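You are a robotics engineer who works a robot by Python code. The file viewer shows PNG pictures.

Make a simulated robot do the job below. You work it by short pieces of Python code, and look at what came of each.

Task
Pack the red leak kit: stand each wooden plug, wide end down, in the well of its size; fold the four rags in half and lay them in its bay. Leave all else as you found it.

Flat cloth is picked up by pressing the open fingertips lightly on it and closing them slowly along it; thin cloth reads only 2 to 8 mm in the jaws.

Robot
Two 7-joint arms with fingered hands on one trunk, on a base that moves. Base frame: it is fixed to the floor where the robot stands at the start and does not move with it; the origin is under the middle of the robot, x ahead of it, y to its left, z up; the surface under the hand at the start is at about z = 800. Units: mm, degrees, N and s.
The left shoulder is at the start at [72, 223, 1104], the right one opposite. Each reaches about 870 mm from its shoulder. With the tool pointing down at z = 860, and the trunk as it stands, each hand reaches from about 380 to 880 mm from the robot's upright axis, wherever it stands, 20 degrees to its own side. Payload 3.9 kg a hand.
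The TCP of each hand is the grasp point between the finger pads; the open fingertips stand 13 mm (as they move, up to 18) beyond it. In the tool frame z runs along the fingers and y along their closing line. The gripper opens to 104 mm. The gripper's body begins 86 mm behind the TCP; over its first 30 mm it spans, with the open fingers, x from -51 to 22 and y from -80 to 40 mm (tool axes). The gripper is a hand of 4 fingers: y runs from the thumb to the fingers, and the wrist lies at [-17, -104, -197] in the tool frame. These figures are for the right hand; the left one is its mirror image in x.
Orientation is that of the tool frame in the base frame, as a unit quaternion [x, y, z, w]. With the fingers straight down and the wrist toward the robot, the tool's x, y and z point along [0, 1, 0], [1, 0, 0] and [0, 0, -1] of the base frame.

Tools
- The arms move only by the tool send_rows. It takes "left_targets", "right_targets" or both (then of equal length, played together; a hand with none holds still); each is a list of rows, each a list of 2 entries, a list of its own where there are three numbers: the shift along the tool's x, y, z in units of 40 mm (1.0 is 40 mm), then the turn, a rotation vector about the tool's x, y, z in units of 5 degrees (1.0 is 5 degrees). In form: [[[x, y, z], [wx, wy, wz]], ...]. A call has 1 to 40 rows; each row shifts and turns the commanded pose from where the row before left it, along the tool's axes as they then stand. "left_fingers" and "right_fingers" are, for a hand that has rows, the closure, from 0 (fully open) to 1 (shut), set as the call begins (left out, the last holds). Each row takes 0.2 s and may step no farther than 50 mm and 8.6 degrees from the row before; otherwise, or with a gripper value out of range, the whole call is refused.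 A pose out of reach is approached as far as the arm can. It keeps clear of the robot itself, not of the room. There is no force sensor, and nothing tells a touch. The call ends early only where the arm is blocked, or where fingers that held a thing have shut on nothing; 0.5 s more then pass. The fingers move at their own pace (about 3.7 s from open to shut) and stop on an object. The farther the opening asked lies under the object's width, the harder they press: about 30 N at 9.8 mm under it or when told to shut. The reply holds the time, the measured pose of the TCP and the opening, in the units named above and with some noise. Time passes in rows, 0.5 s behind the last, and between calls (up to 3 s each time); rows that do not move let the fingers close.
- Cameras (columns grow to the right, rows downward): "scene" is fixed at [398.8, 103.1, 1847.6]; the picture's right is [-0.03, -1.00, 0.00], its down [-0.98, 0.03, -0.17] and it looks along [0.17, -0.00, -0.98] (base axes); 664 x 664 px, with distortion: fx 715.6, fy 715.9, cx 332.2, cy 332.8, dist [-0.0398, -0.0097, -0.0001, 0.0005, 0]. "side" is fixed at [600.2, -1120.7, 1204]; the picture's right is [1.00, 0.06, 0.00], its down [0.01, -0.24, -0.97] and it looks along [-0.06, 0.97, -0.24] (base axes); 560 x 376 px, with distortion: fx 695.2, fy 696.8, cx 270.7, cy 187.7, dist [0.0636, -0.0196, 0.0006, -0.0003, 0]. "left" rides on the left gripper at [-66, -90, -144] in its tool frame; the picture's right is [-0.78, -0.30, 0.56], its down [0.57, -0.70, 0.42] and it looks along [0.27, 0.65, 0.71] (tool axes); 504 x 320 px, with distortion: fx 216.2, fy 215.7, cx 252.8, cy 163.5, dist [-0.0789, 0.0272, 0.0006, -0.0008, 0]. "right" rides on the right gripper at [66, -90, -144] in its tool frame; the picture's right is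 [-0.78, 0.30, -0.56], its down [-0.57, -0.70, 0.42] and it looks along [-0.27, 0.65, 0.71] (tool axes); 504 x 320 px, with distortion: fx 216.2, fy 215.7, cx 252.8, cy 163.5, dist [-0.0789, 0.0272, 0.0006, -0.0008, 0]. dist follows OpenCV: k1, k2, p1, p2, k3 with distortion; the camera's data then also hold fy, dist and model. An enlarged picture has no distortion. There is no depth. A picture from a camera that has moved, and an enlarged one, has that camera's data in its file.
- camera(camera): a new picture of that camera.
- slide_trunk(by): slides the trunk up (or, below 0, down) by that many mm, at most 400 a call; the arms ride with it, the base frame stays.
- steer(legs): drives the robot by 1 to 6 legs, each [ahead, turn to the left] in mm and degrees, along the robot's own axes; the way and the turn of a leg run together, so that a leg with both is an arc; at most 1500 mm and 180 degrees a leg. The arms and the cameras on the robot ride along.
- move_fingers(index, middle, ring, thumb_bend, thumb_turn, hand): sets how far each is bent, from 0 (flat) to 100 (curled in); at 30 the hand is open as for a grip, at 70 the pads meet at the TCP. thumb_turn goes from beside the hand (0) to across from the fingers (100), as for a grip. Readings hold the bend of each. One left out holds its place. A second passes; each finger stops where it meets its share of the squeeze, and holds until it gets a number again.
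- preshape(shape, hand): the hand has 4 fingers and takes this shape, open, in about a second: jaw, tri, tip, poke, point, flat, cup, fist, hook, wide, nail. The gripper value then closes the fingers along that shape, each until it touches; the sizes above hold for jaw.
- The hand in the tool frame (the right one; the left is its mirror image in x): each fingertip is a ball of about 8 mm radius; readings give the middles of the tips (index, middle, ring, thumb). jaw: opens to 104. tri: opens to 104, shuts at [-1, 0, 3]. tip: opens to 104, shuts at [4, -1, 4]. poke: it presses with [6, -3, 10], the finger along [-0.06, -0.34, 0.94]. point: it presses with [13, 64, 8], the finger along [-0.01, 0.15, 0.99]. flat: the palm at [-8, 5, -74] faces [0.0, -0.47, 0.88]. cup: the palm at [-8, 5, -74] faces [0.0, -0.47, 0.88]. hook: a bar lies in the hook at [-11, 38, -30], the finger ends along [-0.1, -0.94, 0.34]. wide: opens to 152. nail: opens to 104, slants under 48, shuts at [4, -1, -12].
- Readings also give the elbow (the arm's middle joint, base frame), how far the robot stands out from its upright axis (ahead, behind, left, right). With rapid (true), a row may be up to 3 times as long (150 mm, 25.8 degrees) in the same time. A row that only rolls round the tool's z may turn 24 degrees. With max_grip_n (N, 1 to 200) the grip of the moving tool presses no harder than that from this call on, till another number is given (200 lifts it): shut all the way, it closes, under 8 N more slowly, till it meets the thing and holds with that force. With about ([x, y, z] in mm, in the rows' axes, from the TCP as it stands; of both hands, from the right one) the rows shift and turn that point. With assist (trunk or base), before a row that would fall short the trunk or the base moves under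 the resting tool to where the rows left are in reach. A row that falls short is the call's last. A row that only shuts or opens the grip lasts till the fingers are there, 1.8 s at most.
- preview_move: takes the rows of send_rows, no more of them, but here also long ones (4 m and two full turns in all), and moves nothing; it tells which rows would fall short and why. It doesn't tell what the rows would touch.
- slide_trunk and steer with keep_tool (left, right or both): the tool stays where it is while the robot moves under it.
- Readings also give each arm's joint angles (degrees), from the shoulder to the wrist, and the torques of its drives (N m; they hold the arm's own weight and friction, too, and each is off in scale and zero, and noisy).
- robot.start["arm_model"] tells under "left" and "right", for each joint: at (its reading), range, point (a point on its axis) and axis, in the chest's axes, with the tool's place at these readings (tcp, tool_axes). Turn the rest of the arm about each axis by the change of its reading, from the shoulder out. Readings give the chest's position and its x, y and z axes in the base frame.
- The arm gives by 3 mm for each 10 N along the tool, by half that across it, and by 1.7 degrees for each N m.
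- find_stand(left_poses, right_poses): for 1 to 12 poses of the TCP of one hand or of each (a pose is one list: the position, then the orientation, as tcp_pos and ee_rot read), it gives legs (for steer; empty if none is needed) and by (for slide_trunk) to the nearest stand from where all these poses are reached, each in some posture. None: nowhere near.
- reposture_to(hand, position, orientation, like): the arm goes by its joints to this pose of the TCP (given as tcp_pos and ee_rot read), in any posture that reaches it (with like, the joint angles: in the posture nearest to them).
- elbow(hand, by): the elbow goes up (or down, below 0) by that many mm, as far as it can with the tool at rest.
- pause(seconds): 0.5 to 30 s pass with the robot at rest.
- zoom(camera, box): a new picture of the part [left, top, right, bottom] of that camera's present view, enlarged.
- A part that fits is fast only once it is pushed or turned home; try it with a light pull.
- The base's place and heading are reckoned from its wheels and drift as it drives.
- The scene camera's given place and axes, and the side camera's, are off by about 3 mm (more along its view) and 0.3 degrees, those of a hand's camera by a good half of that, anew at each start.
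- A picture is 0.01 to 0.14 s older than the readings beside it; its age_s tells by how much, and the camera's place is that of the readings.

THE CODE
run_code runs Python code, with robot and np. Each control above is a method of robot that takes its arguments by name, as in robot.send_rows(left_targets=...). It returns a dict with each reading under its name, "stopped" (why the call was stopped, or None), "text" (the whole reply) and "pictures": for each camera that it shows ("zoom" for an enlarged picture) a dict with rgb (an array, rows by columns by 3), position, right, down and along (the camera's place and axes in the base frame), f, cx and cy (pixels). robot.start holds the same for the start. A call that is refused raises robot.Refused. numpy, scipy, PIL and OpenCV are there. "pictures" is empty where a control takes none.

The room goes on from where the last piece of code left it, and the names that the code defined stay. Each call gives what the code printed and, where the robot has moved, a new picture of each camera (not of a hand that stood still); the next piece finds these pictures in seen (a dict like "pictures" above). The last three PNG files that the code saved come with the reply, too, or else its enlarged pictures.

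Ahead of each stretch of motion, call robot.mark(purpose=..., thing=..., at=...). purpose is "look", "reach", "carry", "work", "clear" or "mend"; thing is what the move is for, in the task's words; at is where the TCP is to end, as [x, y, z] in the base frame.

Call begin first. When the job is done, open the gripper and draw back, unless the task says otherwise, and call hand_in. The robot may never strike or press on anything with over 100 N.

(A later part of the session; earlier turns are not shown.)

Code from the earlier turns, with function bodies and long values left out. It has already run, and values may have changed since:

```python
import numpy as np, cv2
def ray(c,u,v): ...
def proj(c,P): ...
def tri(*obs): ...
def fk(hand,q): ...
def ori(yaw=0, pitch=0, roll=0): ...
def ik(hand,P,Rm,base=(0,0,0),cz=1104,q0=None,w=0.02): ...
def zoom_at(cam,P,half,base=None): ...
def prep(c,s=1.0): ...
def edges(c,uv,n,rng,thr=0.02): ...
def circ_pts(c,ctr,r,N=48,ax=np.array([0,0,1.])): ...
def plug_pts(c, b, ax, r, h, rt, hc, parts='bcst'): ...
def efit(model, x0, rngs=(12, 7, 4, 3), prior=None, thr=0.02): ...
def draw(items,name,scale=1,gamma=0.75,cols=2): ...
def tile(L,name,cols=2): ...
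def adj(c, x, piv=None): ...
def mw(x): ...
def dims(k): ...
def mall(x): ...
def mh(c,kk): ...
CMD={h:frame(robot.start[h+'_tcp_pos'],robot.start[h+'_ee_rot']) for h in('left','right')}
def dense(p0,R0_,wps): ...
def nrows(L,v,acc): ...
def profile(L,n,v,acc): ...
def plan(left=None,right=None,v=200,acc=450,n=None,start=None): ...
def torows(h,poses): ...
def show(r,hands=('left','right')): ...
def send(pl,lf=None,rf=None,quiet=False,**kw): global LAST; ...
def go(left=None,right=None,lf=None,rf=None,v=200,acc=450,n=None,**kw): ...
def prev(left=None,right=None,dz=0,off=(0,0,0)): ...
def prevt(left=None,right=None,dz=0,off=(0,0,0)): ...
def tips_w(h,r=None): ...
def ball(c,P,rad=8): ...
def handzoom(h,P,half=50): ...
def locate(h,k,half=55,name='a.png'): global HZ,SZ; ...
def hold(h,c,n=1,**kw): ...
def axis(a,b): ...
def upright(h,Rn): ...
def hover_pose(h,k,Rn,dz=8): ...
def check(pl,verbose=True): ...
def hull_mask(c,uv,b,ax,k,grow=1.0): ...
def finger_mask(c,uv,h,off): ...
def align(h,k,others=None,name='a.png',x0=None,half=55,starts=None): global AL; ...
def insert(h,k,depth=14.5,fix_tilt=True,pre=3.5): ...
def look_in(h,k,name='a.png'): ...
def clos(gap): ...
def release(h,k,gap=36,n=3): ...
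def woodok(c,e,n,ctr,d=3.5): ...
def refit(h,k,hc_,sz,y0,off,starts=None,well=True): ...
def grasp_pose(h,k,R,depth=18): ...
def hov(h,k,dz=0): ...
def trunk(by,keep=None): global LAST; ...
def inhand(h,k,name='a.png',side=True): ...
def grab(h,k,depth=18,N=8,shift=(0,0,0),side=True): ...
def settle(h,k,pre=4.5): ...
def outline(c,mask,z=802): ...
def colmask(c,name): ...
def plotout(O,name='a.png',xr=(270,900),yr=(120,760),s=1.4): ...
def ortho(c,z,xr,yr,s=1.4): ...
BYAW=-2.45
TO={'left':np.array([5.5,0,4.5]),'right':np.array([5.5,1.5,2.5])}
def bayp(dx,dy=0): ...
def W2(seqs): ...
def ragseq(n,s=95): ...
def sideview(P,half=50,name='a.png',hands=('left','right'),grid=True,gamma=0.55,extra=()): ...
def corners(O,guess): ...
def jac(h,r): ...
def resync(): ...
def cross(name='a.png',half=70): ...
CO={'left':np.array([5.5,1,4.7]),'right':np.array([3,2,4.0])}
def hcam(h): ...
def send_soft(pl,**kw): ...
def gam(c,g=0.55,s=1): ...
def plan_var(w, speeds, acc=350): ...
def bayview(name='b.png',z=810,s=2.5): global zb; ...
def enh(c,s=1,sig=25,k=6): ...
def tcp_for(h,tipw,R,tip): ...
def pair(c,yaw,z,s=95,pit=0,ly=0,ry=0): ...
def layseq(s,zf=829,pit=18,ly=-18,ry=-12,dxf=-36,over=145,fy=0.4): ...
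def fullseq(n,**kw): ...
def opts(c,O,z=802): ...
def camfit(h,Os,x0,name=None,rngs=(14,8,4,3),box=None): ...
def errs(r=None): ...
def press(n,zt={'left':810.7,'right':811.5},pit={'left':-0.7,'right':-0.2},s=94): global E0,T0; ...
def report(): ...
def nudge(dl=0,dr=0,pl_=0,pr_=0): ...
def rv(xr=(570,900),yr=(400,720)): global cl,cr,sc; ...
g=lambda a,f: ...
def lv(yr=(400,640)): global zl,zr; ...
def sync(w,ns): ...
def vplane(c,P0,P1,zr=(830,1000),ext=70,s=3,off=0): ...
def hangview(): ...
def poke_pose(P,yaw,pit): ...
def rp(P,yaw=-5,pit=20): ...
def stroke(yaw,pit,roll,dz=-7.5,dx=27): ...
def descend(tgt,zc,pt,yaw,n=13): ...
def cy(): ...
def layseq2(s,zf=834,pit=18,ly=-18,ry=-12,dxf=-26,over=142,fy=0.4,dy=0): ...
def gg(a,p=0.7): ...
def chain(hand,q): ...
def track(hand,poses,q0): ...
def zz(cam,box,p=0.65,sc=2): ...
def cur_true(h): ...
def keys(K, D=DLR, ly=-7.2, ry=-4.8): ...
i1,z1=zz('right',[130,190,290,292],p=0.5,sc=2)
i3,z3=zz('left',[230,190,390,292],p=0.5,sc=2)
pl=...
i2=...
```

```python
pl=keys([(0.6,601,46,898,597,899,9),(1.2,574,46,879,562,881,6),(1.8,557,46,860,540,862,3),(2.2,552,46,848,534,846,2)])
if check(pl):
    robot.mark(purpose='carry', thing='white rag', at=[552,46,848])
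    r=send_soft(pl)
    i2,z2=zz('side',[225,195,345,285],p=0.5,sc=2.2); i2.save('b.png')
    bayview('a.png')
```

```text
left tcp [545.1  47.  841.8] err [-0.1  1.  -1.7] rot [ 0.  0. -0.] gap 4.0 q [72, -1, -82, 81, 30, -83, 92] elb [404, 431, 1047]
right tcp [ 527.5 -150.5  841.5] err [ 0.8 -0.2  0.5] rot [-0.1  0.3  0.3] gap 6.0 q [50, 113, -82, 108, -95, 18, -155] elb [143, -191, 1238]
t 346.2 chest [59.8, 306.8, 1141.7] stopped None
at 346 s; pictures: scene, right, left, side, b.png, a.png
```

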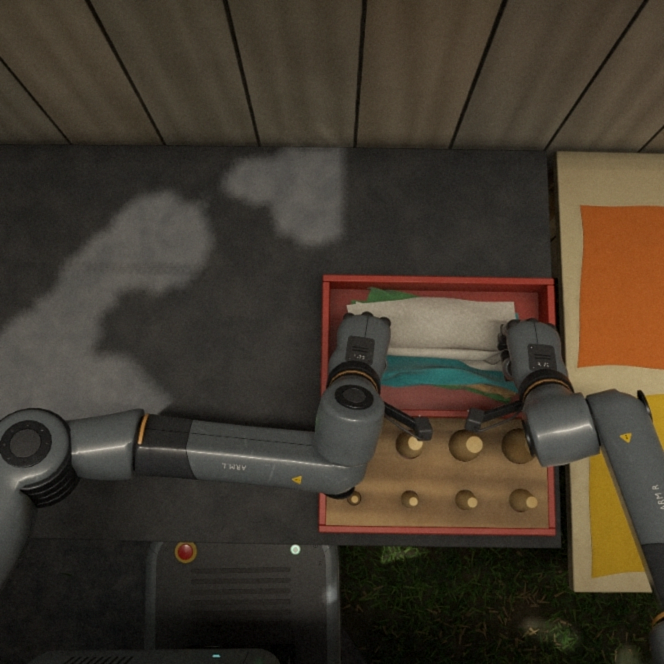

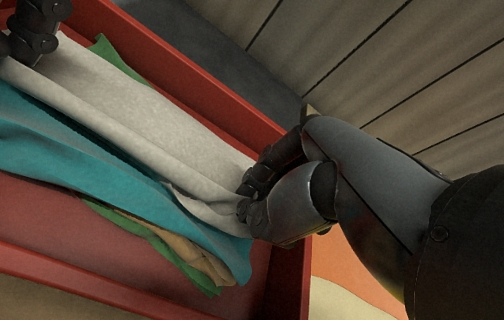

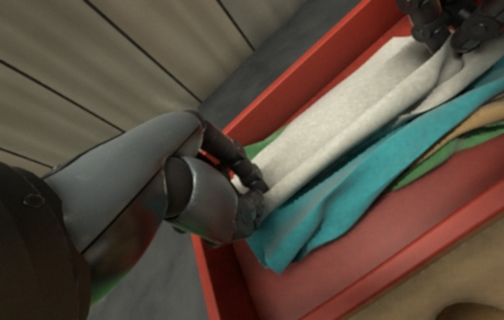

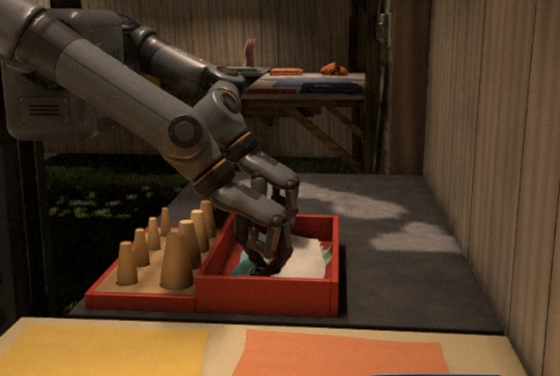

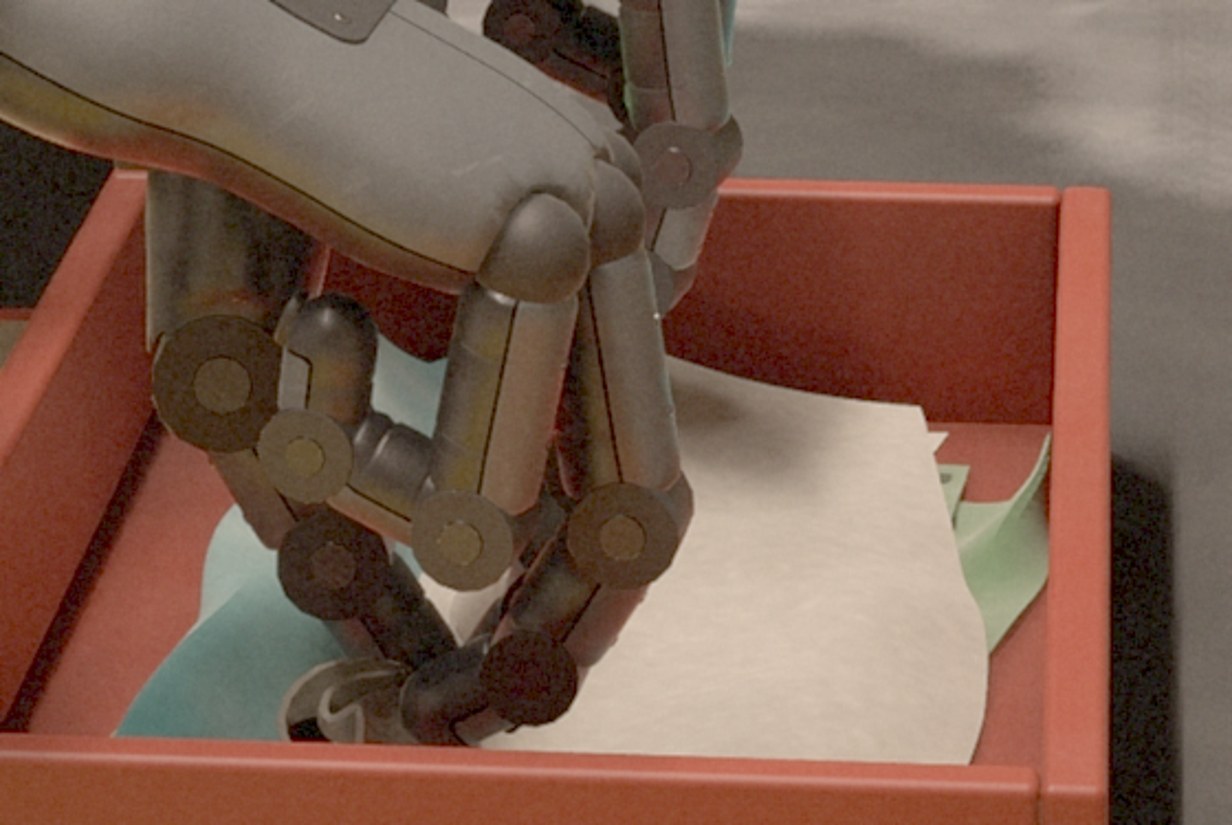

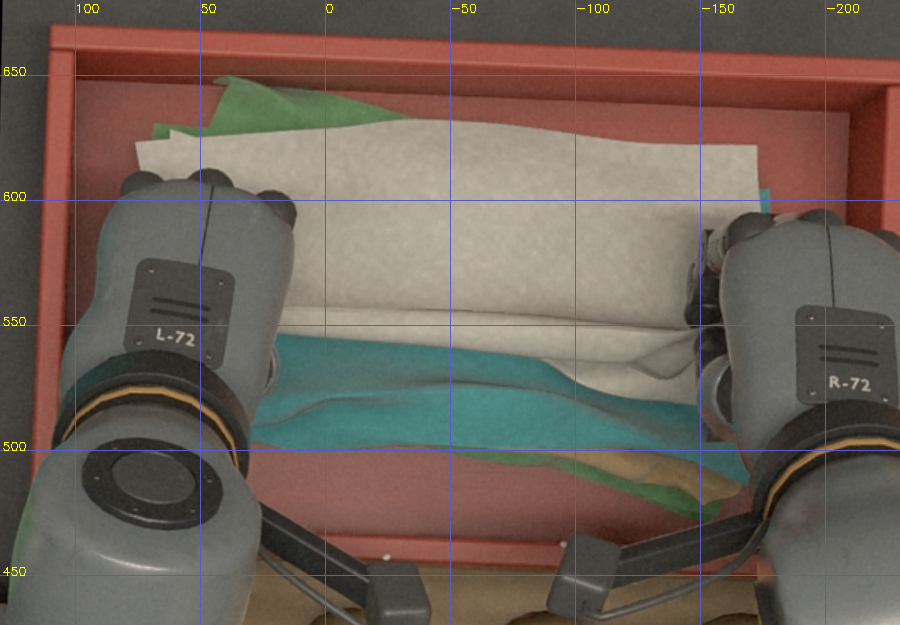

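```python
L=cur_true('left'); Rr=cur_true('right')
dd=[(-2,-3),(-5,-5),(-9,-5),(-14,-4),(-18,-2),(-21,3),(-22,14),(-21,32),(-18,52),(-16,62)]
pl={'left':[(L+np.array([dx,0,dz])-TO['left'],CMD['left'][1]) for dx,dz in dd],
    'right':[(Rr+np.array([dx*0.85,0,dz])-TO['right'],CMD['right'][1]) for dx,dz in dd]}
if check(pl):
    robot.mark(purpose='clear', thing='white rag', at=[536,46,910])
    r=send_soft(pl,lf=clos(30),rf=clos(30))
    i2,z2=zz('side',[225,195,345,285],p=0.5,sc=2.2); i2.save('b.png')
    bayview('a.png')
```

```text
left tcp [529.   47.1 904.3] err [-0.2  1.1 -1.2] rot [ 0.  0. -0.] gap 31.3 q [76, 0, -76, 87, 33, -91, 91] elb [411, 432, 1066]
right tcp [ 514.  -150.7  904.6] err [ 0.9 -0.4  1.6] rot [-0.1  0.3  0.3] gap 32.4 q [52, 123, -80, 113, -82, 22, -167] elb [106, -178, 1267]
t 348.6 chest [59.6, 306.8, 1142.3] stopped None
at 349 s; pictures: scene, right, left, side, b.png, a.png
```

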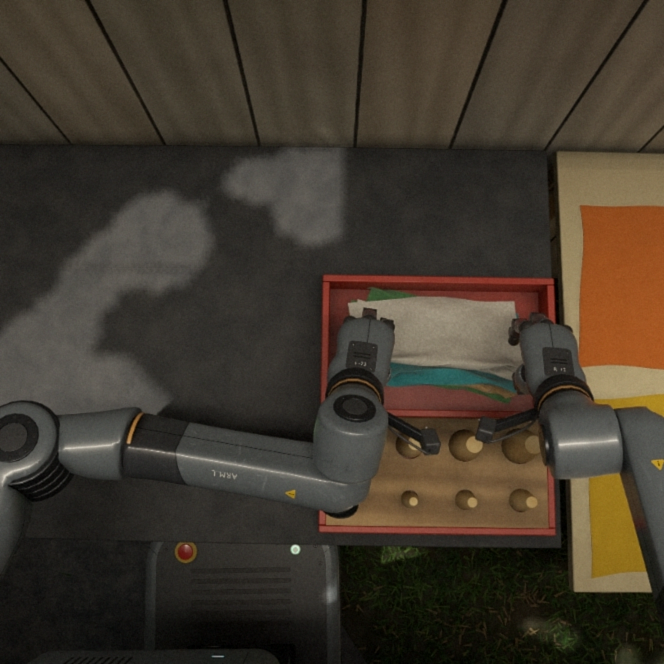

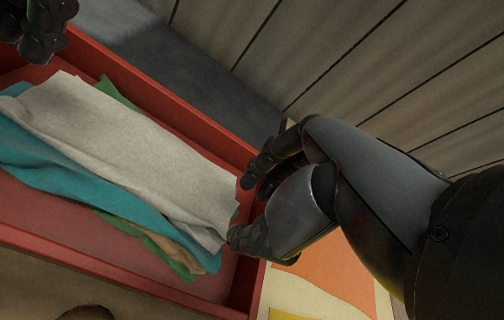

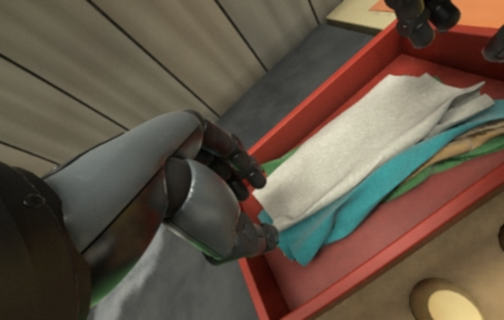

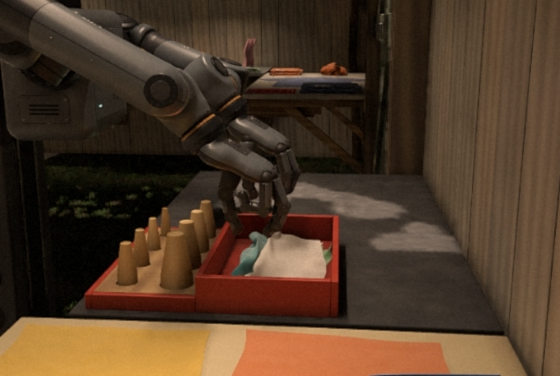

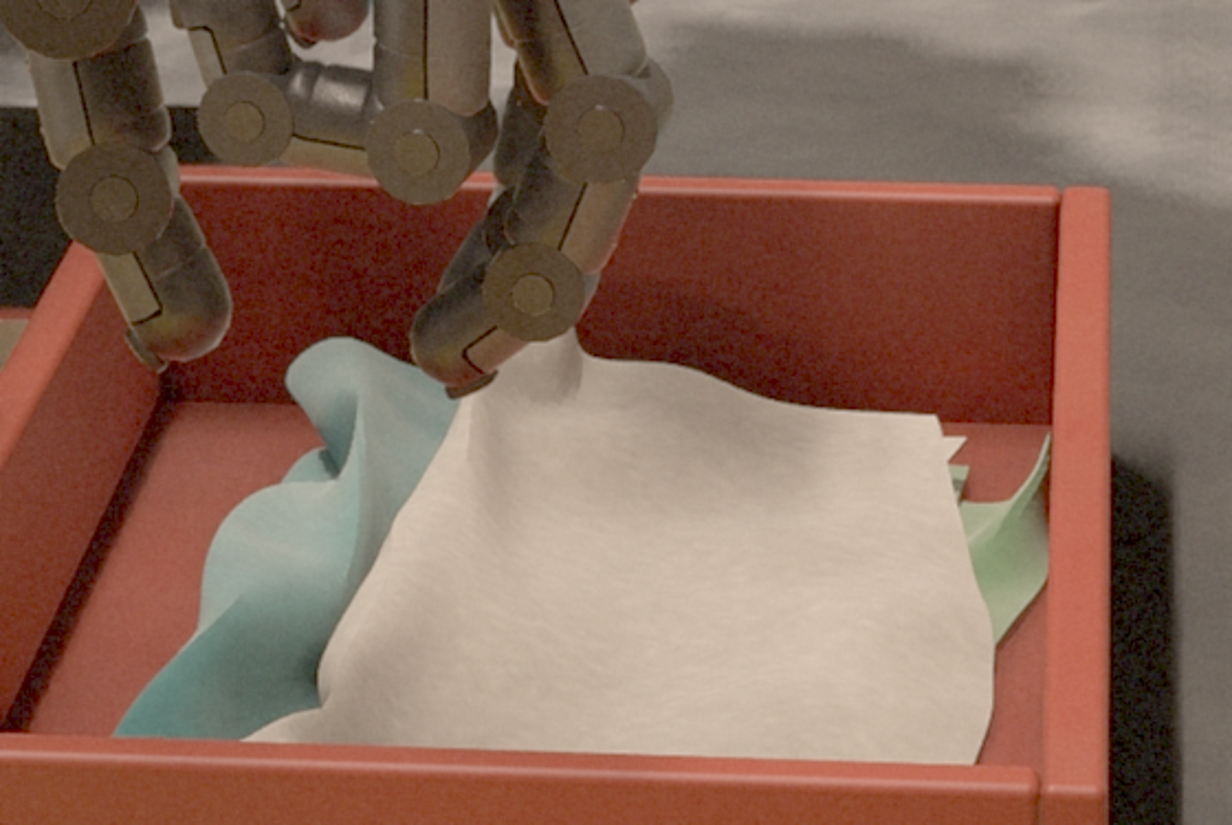

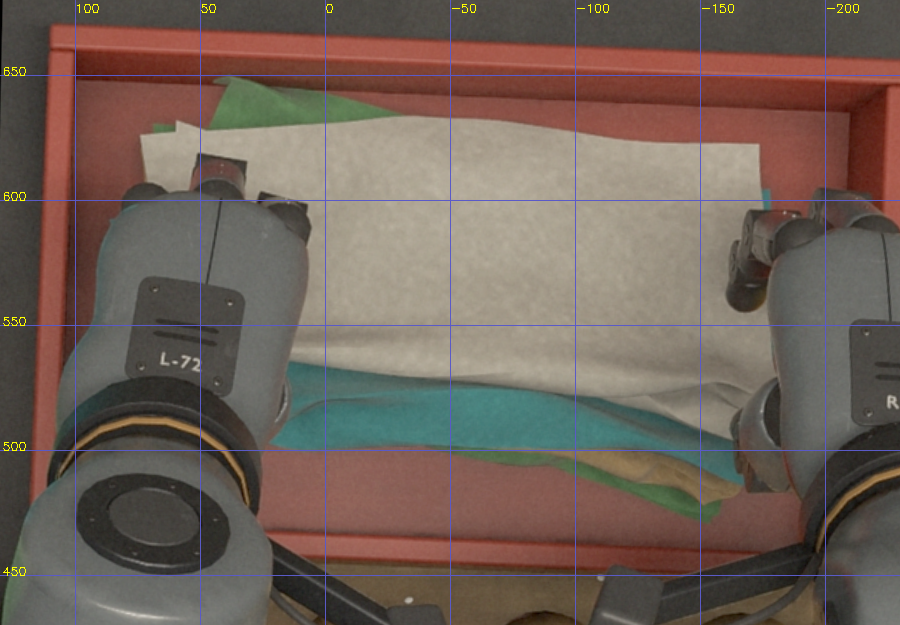

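```python
i1,z1=zz('left',[370,55,504,140],p=0.6,sc=2.2); i1.save('a.png')
i2,z2=zz('right',[0,50,150,160],p=0.6,sc=2.2); i2.save('b.png')
i3,z3=zz('right',[140,150,290,290],p=0.55,sc=2.2); i3.save('c.png')
```

```text
at 349 s; pictures: a.png, b.png, c.png
```

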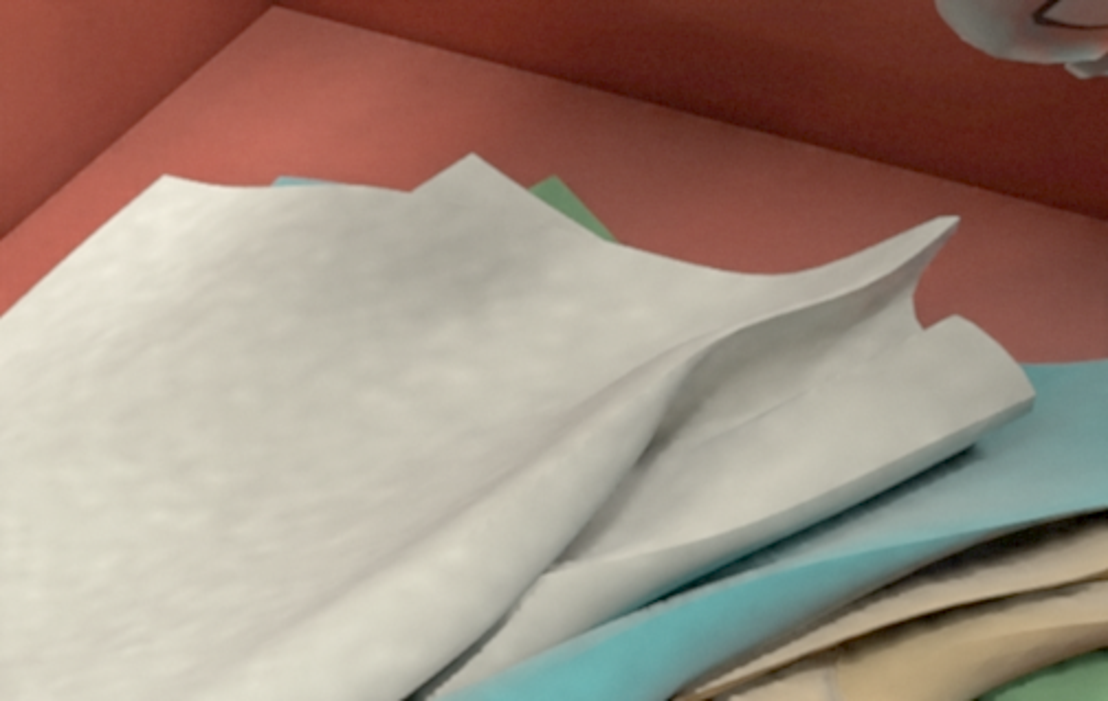

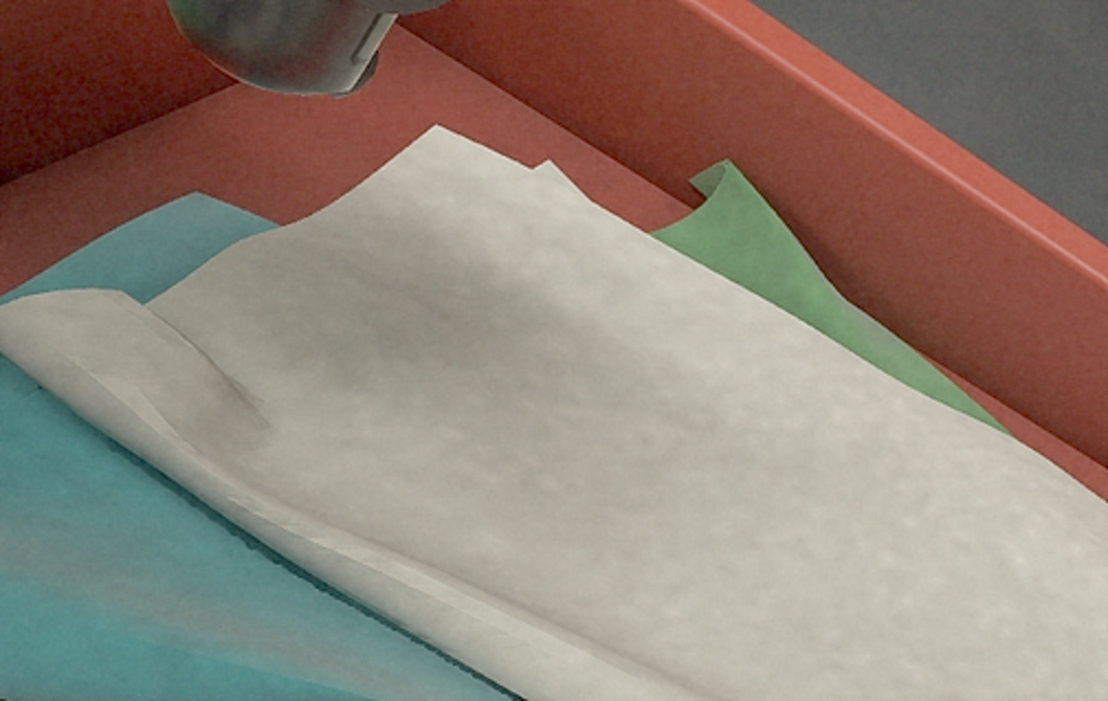

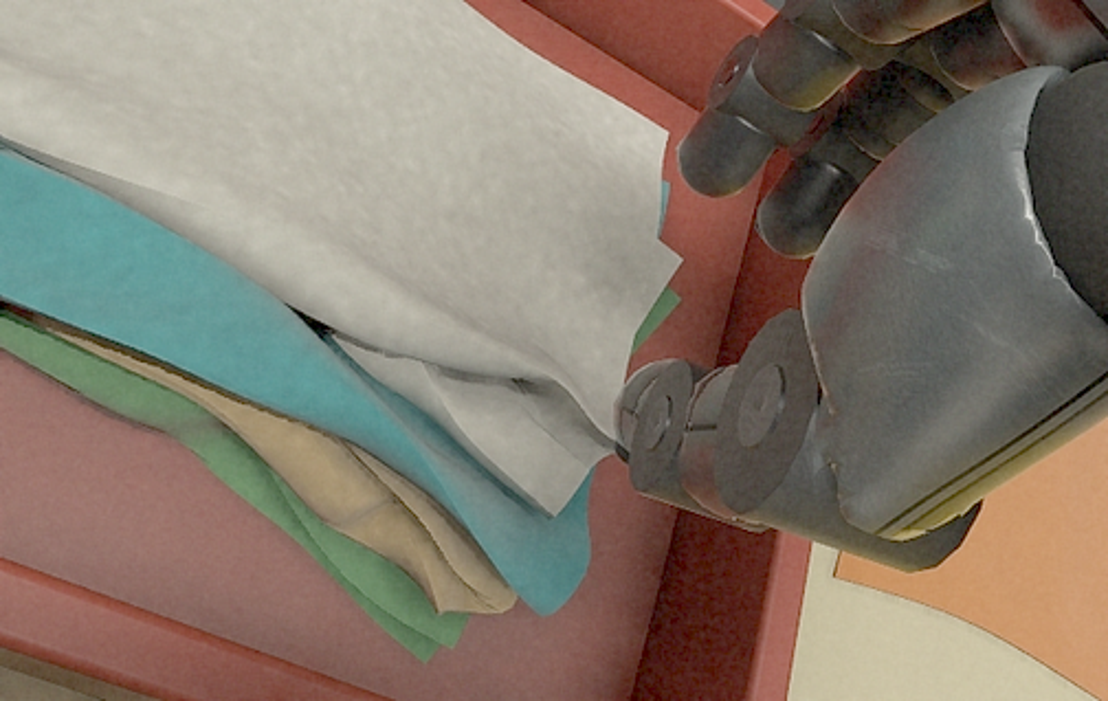

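```python
def T2(*obs):
    return tri(*[(c,u/2.2,v/2.2) for c,u,v in obs])
for nm,o in dict(topR=[(z1,164,176),(z3,668,132)],botR=[(z1,473,153),(z3,682,259)],greenR=[(z1,554,177),(z3,681,300)],crease=[(z1,1033,400),(z3,552,516)]).items():
    print(nm,T2(*o))
zs=robot.zoom(camera='side',box=[225,195,345,285])['pictures']['zoom']
for nm,o in dict(topL=[(z2,436,125),(zs,936,416)],botL=[(z2,548,161),(zs,966,437)],ridge=[(z2,125,291),(zs,572,330)],green=[(z2,727,160),(zs,1047,437)]).items():
    print(nm,T2(*o))
```

```text
topR (array([ 617.9, -177.3,  796.8]), [2.1, 2.1])
botR (array([ 572.6, -187.2,  808.5]), [2.1, 2.1])
greenR (array([ 566.8, -195.1,  797.9]), [2.2, 2.2])
crease (array([ 492.3, -164.4,  823.9]), [2.1, 2.1])
topL (array([616.8,  72.4, 814.7]), [4.5, 4.5])
botL (array([622.3,  58.1, 815.1]), [4.7, 4.7])
ridge (array([547.1,  59.8, 836.4]), [2.9, 2.9])
green (array([637.7,  37. , 822.6]), [4.0, 4.0])
at 349 s; pictures: 1157_zoom.png
```

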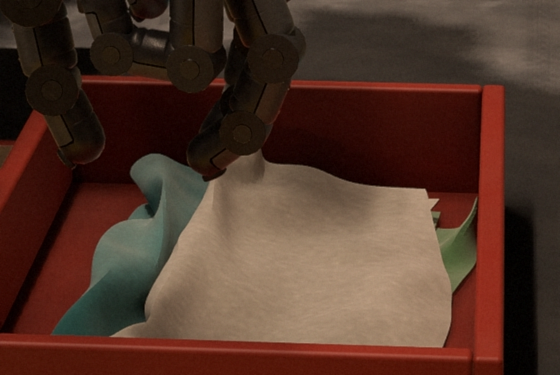

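```python
def sh(c,h):
    d=dict(c); d['position']=np.array(c['position'])+CO[h]; return d
z1s,z3s=sh(z1,'left'),sh(z3,'right')
def ony(c,u,v,y):
    o,d=ray(c,u/2.2,v/2.2); return o+d*(y-o[1])/d[1]
for nm,o in dict(topR=[(z1s,164,176),(z3s,668,132)],botR=[(z1s,473,153),(z3s,682,259)],greenR=[(z1s,554,177),(z3s,681,300)],crease=[(z1s,1033,400),(z3s,552,516)],
                 bump=[(z1s,958,316),(z3s,598,458)],cav=[(z1s,640,462),(z3s,430,365)],cyan=[(z1s,279,178),(z3s,669,183)]).items():
    print(nm,T2(*o))
for y in (-165,-170,-175,-180,-185):
    P=ony(z1s,958,218,y); print(y,P,np.array(proj(z3s,P))*2.2)
for (u,v) in [(880,280),(800,305),(735,328),(690,365),(600,420),(500,490),(350,590)]:
    print((u,v),[ (np.round(ony(z1s,u,v,y)),np.round(np.array(proj(z3s,ony(z1s,u,v,y)))*2.2)) for y in (-110,-130,-150,-170)])
```

```text
topR (array([ 613.8, -165.5,  818.2]), [0.4, 0.4])
botR (array([ 571.9, -175.5,  828. ]), [0.6, 0.6])
greenR (array([ 566.7, -183.2,  817.7]), [0.7, 0.7])
crease (array([ 496.4, -154.4,  841.7]), [0.9, 0.9])
bump (array([ 509. , -160.7,  842.4]), [0.6, 0.6])
cav (array([ 501.6, -109.8,  879.3]), [1.1, 1.1])
cyan (array([ 596.5, -169.2,  820.5]), [0.5, 0.5])
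-165 [ 513.1 -165.   850.5] [[637.4 442. ]]
-170 [ 515.6 -170.   844.3] [[645.4 444.4]]
-175 [ 518.1 -175.   838.2] [[652.9 446.5]]
-180 [ 520.6 -180.   832.1] [[660.  448.5]]
-185 [ 523.1 -185.   826. ] [[666.6 450.4]]
(880, 280) [(array([ 489., -110.,  910.]), array([[478., 390.]])), (array([ 499., -130.,  884.]), array([[544., 409.]])), (array([ 510., -150.,  858.]), array([[591., 422.]])), (array([ 521., -170.,  832.]), array([[625., 432.]]))]
(800, 305) [(array([ 493., -110.,  905.]), array([[476., 368.]])), (array([ 505., -130.,  878.]), array([[539., 387.]])), (array([ 516., -150.,  851.]), array([[584., 400.]])), (array([ 528., -170.,  825.]), array([[617., 410.]]))]
(735, 328) [(array([ 497., -110.,  900.]), array([[473., 351.]])), (array([ 510., -130.,  873.]), array([[534., 369.]])), (array([ 522., -150.,  845.]), array([[577., 382.]])), (array([ 534., -170.,  817.]), array([[609., 392.]]))]
(690, 365) [(array([ 500., -110.,  894.]), array([[464., 344.]])), (array([ 513., -130.,  865.]), array([[523., 362.]])), (array([ 526., -150.,  837.]), array([[565., 375.]])), (array([ 538., -170.,  808.]), array([[596., 385.]]))]
(600, 420) [(array([ 507., -110.,  883.]), array([[452., 326.]])), (array([ 521., -130.,  852.]), array([[508., 343.]])), (array([ 535., -150.,  821.]), array([[547., 355.]])), (array([ 549., -170.,  790.]), array([[576., 364.]]))]
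(500, 490) [(array([ 515., -110.,  866.]), array([[436., 307.]])), (array([ 531., -130.,  832.]), array([[487., 323.]])), (array([ 547., -150.,  798.]), array([[523., 335.]])), (array([ 562., -170.,  764.]), array([[550., 343.]]))]
(350, 590) [(array([ 533., -110.,  834.]), array([[411., 277.]])), (array([ 552., -130.,  794.]), array([[456., 291.]])), (array([ 571., -150.,  754.]), array([[487., 301.]])), (array([ 590., -170.,  714.]), array([[511., 309.]]))]
at 349 s; pictures: none, as the robot has not moved
```

```python
Rm=ori(BYAW-4.8,-4)
tgt=np.array([523,-154,851.])
pl=plan(right=[(tgt-TO['right'],Rm,0)],v=70,acc=200)
print(len(pl['right']))
if check(pl):
    robot.mark(purpose='mend', thing='white rag', at=[523,-154,842])
    r=send_soft(pl,rf=clos(24))
    print(tips_w('right') if True else '')
    i1,z1=zz('left',[384,45,504,140],p=0.6,sc=2.2); i1.save('a.png')
    i3,z3=zz('right',[170,150,300,260],p=0.5,sc=2.2); i3.save('c.png')
    i2,z2=zz('side',[225,215,315,285],p=0.5,sc=2.0); i2.save('b.png')
```

```text
6
right tcp [ 517.2 -158.4  846.9] err [ 1.5 -0.2  0.9] rot [-0.5  0.2 -0.1] gap 24.2 q [49, 114, -81, 106, -84, 24, -165] elb [142, -191, 1240]
t 350.3 chest [59.8, 306.9, 1142.3] stopped None
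[[ 538.2 -152.1  841.1]
 [ 535.6 -172.1  841. ]
 [ 509.6 -187.2  901.9]
 [ 495.8 -155.7  845.2]]
at 350 s; pictures: scene, right, side, a.png, c.png, b.png
```

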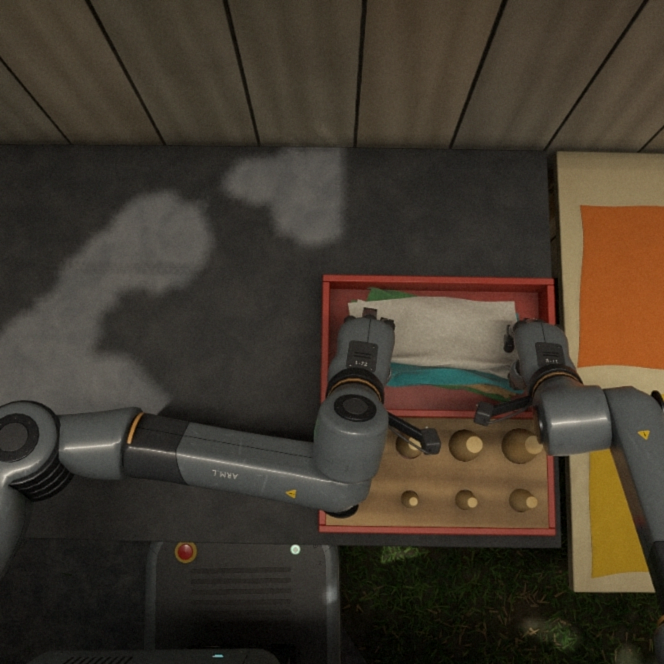

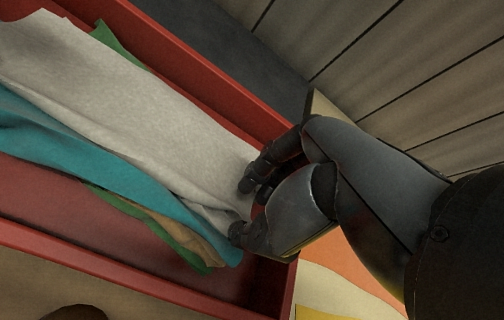

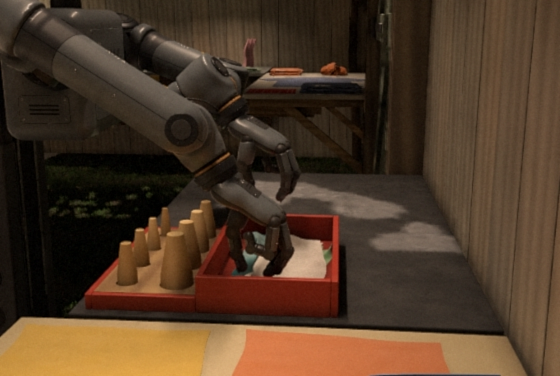

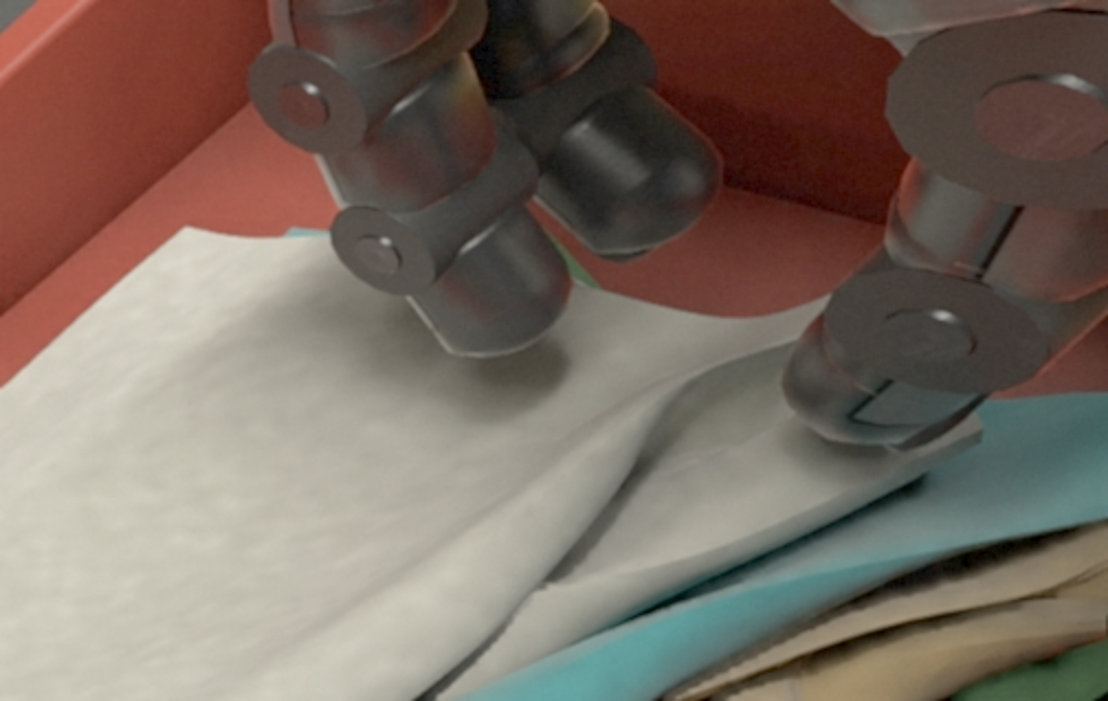

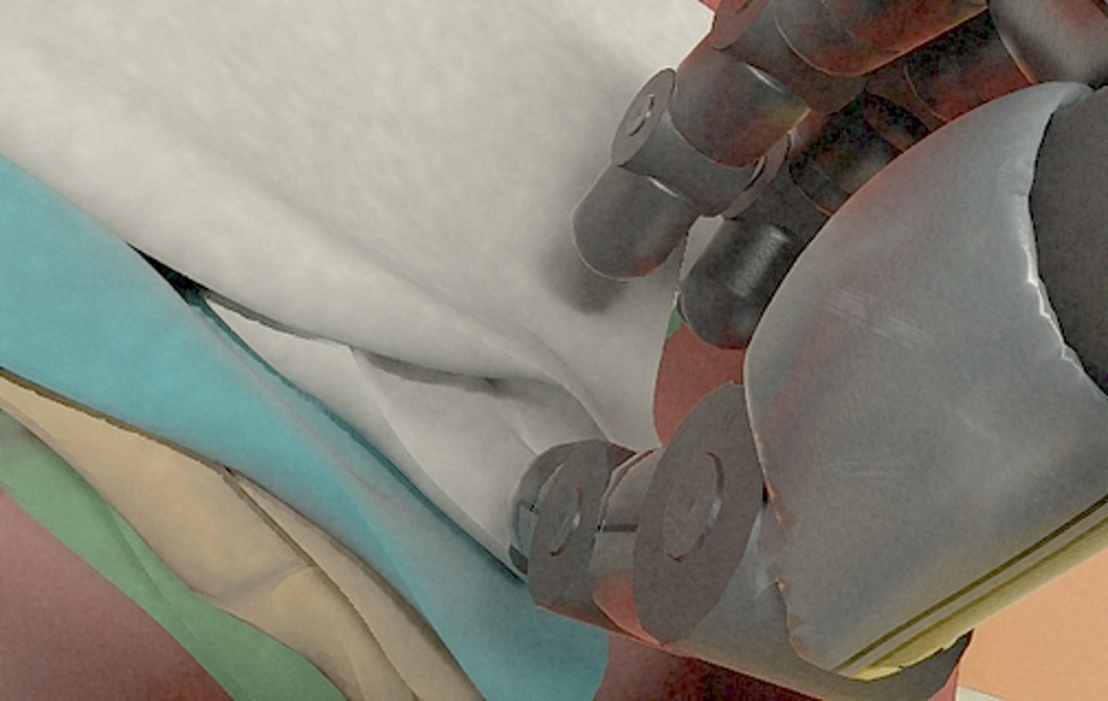

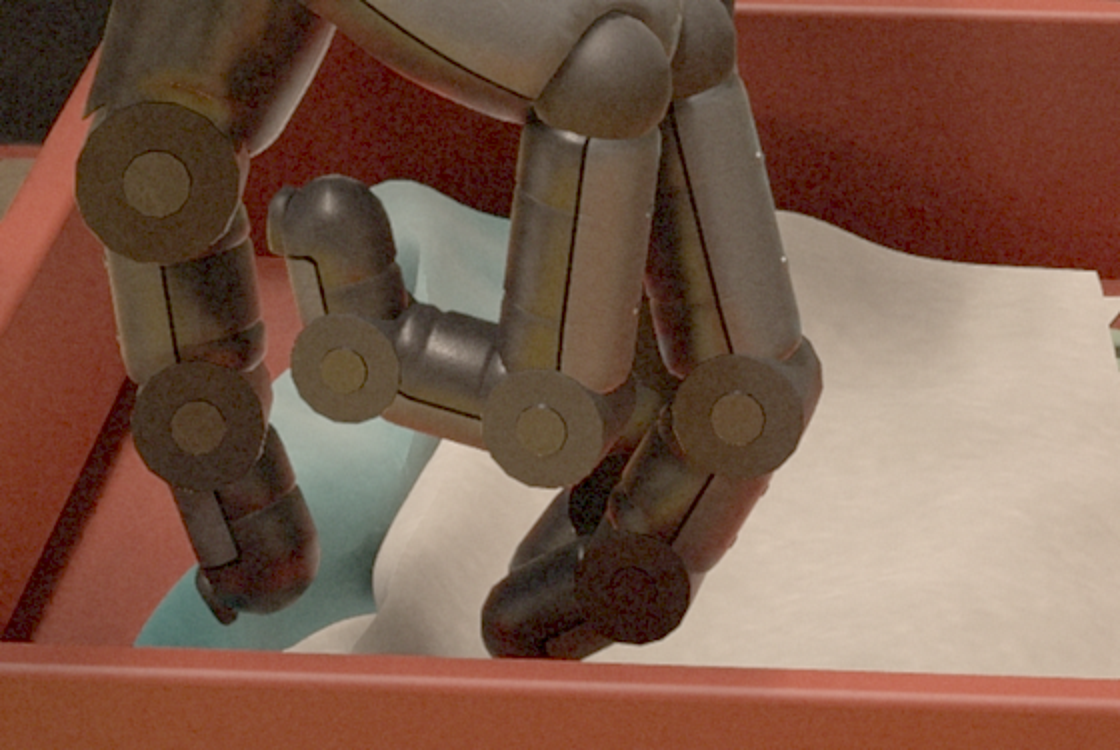

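```python
p0=CMD['right'][0]; Rm=CMD['right'][1]
rows=[(p0+np.array([-1,2,-5]),Rm),(p0+np.array([-1.5,4,-10]),Rm),(p0+np.array([-1.5,4,-12]),Rm)]+[(p0+np.array([-1.5,4,-12]),Rm)]*1
pl={'right':rows}
if check(pl):
    r=send_soft(pl)
    r=send_soft({'right':[CMD['right']]*5},rf=1.0,max_grip_n=14)
    print(tips_w('right'), r['right_bend'])
    i1,z1=zz('left',[384,45,504,140],p=0.6,sc=2.2); i1.save('a.png')
    i3,z3=zz('right',[170,150,300,260],p=0.5,sc=2.2); i3.save('c.png')
```

```text
right tcp [ 515.4 -154.8  834.8] err [ 1.2 -0.6  0.8] rot [-0.5  0.2 -0.1] gap 24.2 q [48, 112, -81, 106, -87, 23, -163] elb [146, -192, 1236]
t 351.3 chest [59.7, 306.9, 1142.3] stopped None
right tcp [ 515.4 -154.7  835. ] err [ 1.2 -0.5  1. ] rot [-0.5  0.2 -0.1] gap 0.0 q [48, 112, -81, 106, -87, 23, -163] elb [146, -192, 1236]
t 354.1 chest [59.7, 306.9, 1142.3] stopped None
[[ 518.8 -148.1  831.1]
 [ 515.3 -166.4  830.2]
 [ 511.5 -184.2  900.1]
 [ 505.  -153.8  832.1]] [70.0, 71.0, 100.0, 70.0, 100.0]
at 354 s; pictures: scene, right, side, a.png, c.png
```

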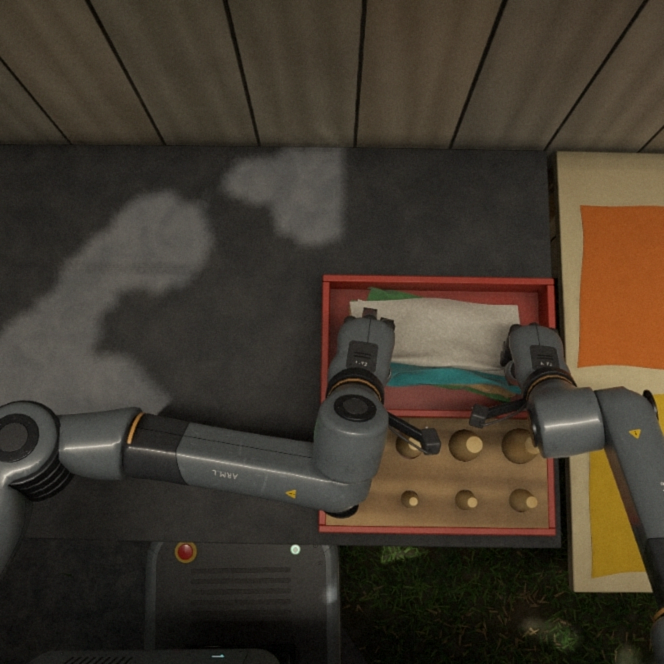

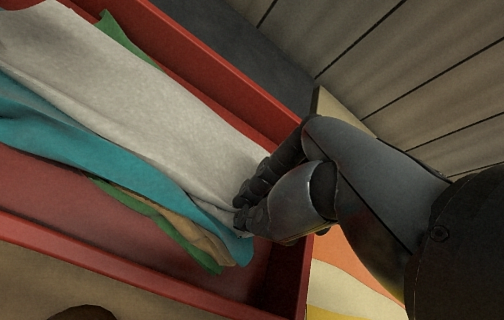

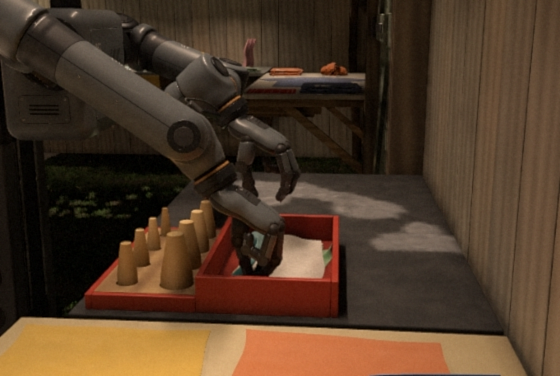

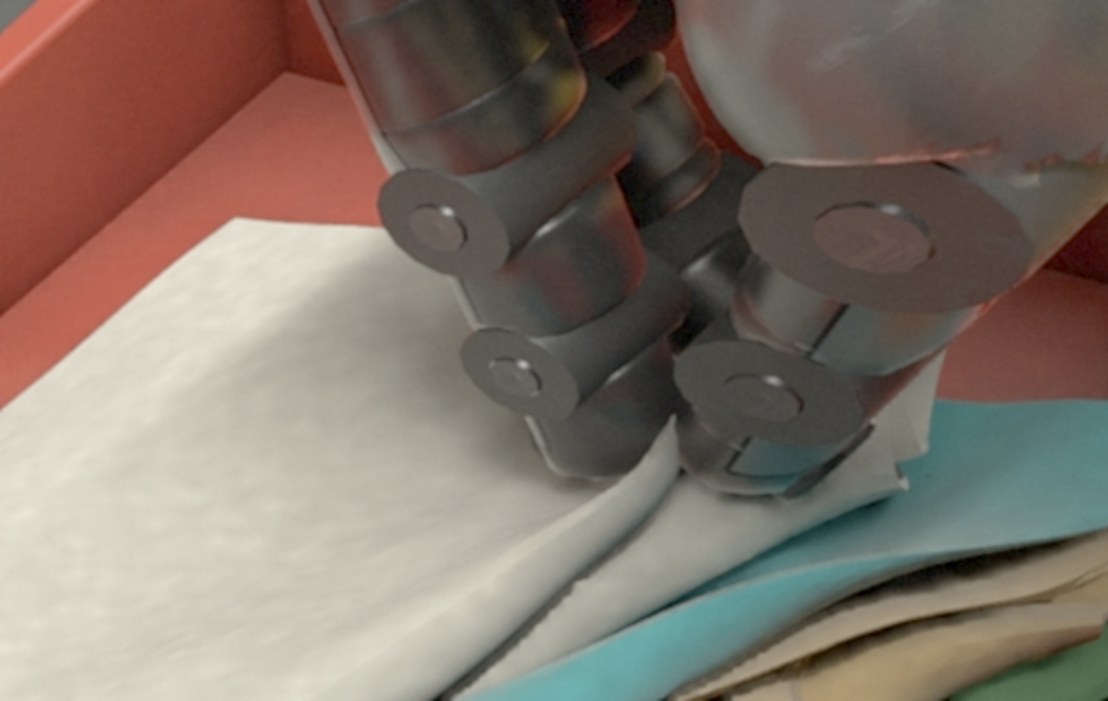

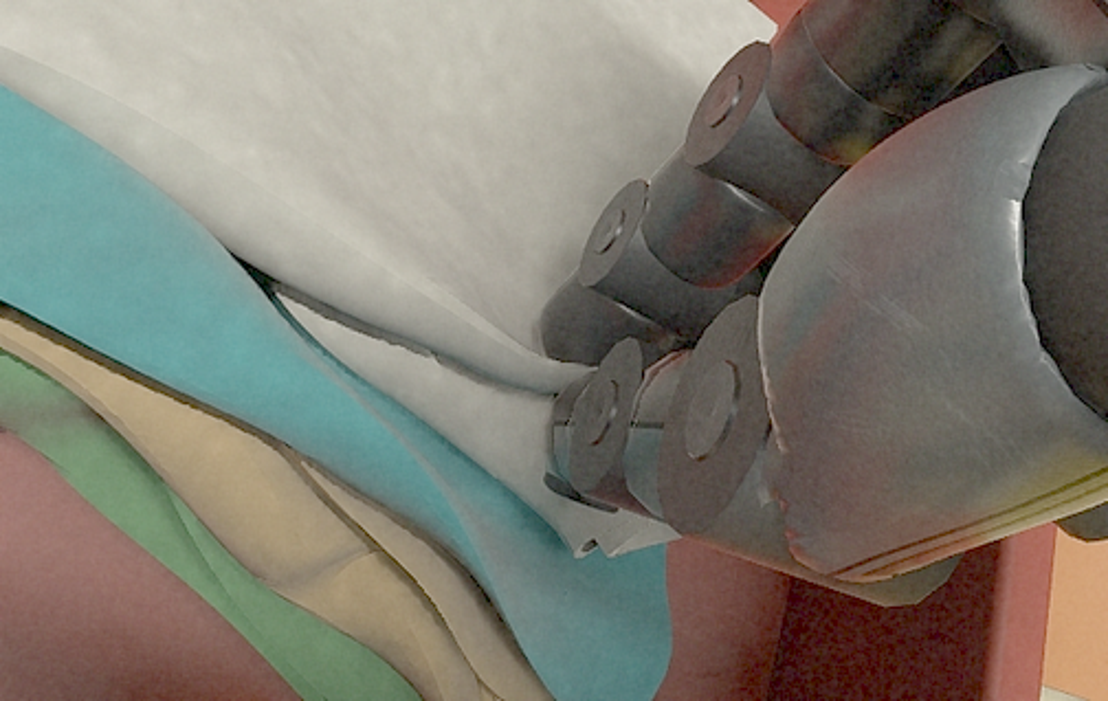

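```python
p0=CMD['right'][0]; Rm=CMD['right'][1]
dd=[(-1,0,3),(-4,0,6),(-9,0.3,8),(-15,0.6,8),(-21,1,8),(-25,1,7),(-27,1,6)]
pl={'right':[(p0+np.array(d),Rm) for d in dd]}
if check(pl):
    robot.mark(purpose='mend', thing='white rag', at=[495,-149,845])
    r=send_soft(pl)
    i1,z1=zz('left',[384,45,504,150],p=0.6,sc=2.2); i1.save('b.png')
    bayview('a.png')
```

```text
right tcp [ 487.9 -153.3  841.4] err [ 0.7 -0.1  1.4] rot [-0.5  0.2 -0.1] gap 0.0 q [46, 118, -82, 111, -86, 21, -164] elb [126, -186, 1253]
t 356.0 chest [59.7, 306.9, 1142.3] stopped None
at 356 s; pictures: scene, right, side, b.png, a.png
```

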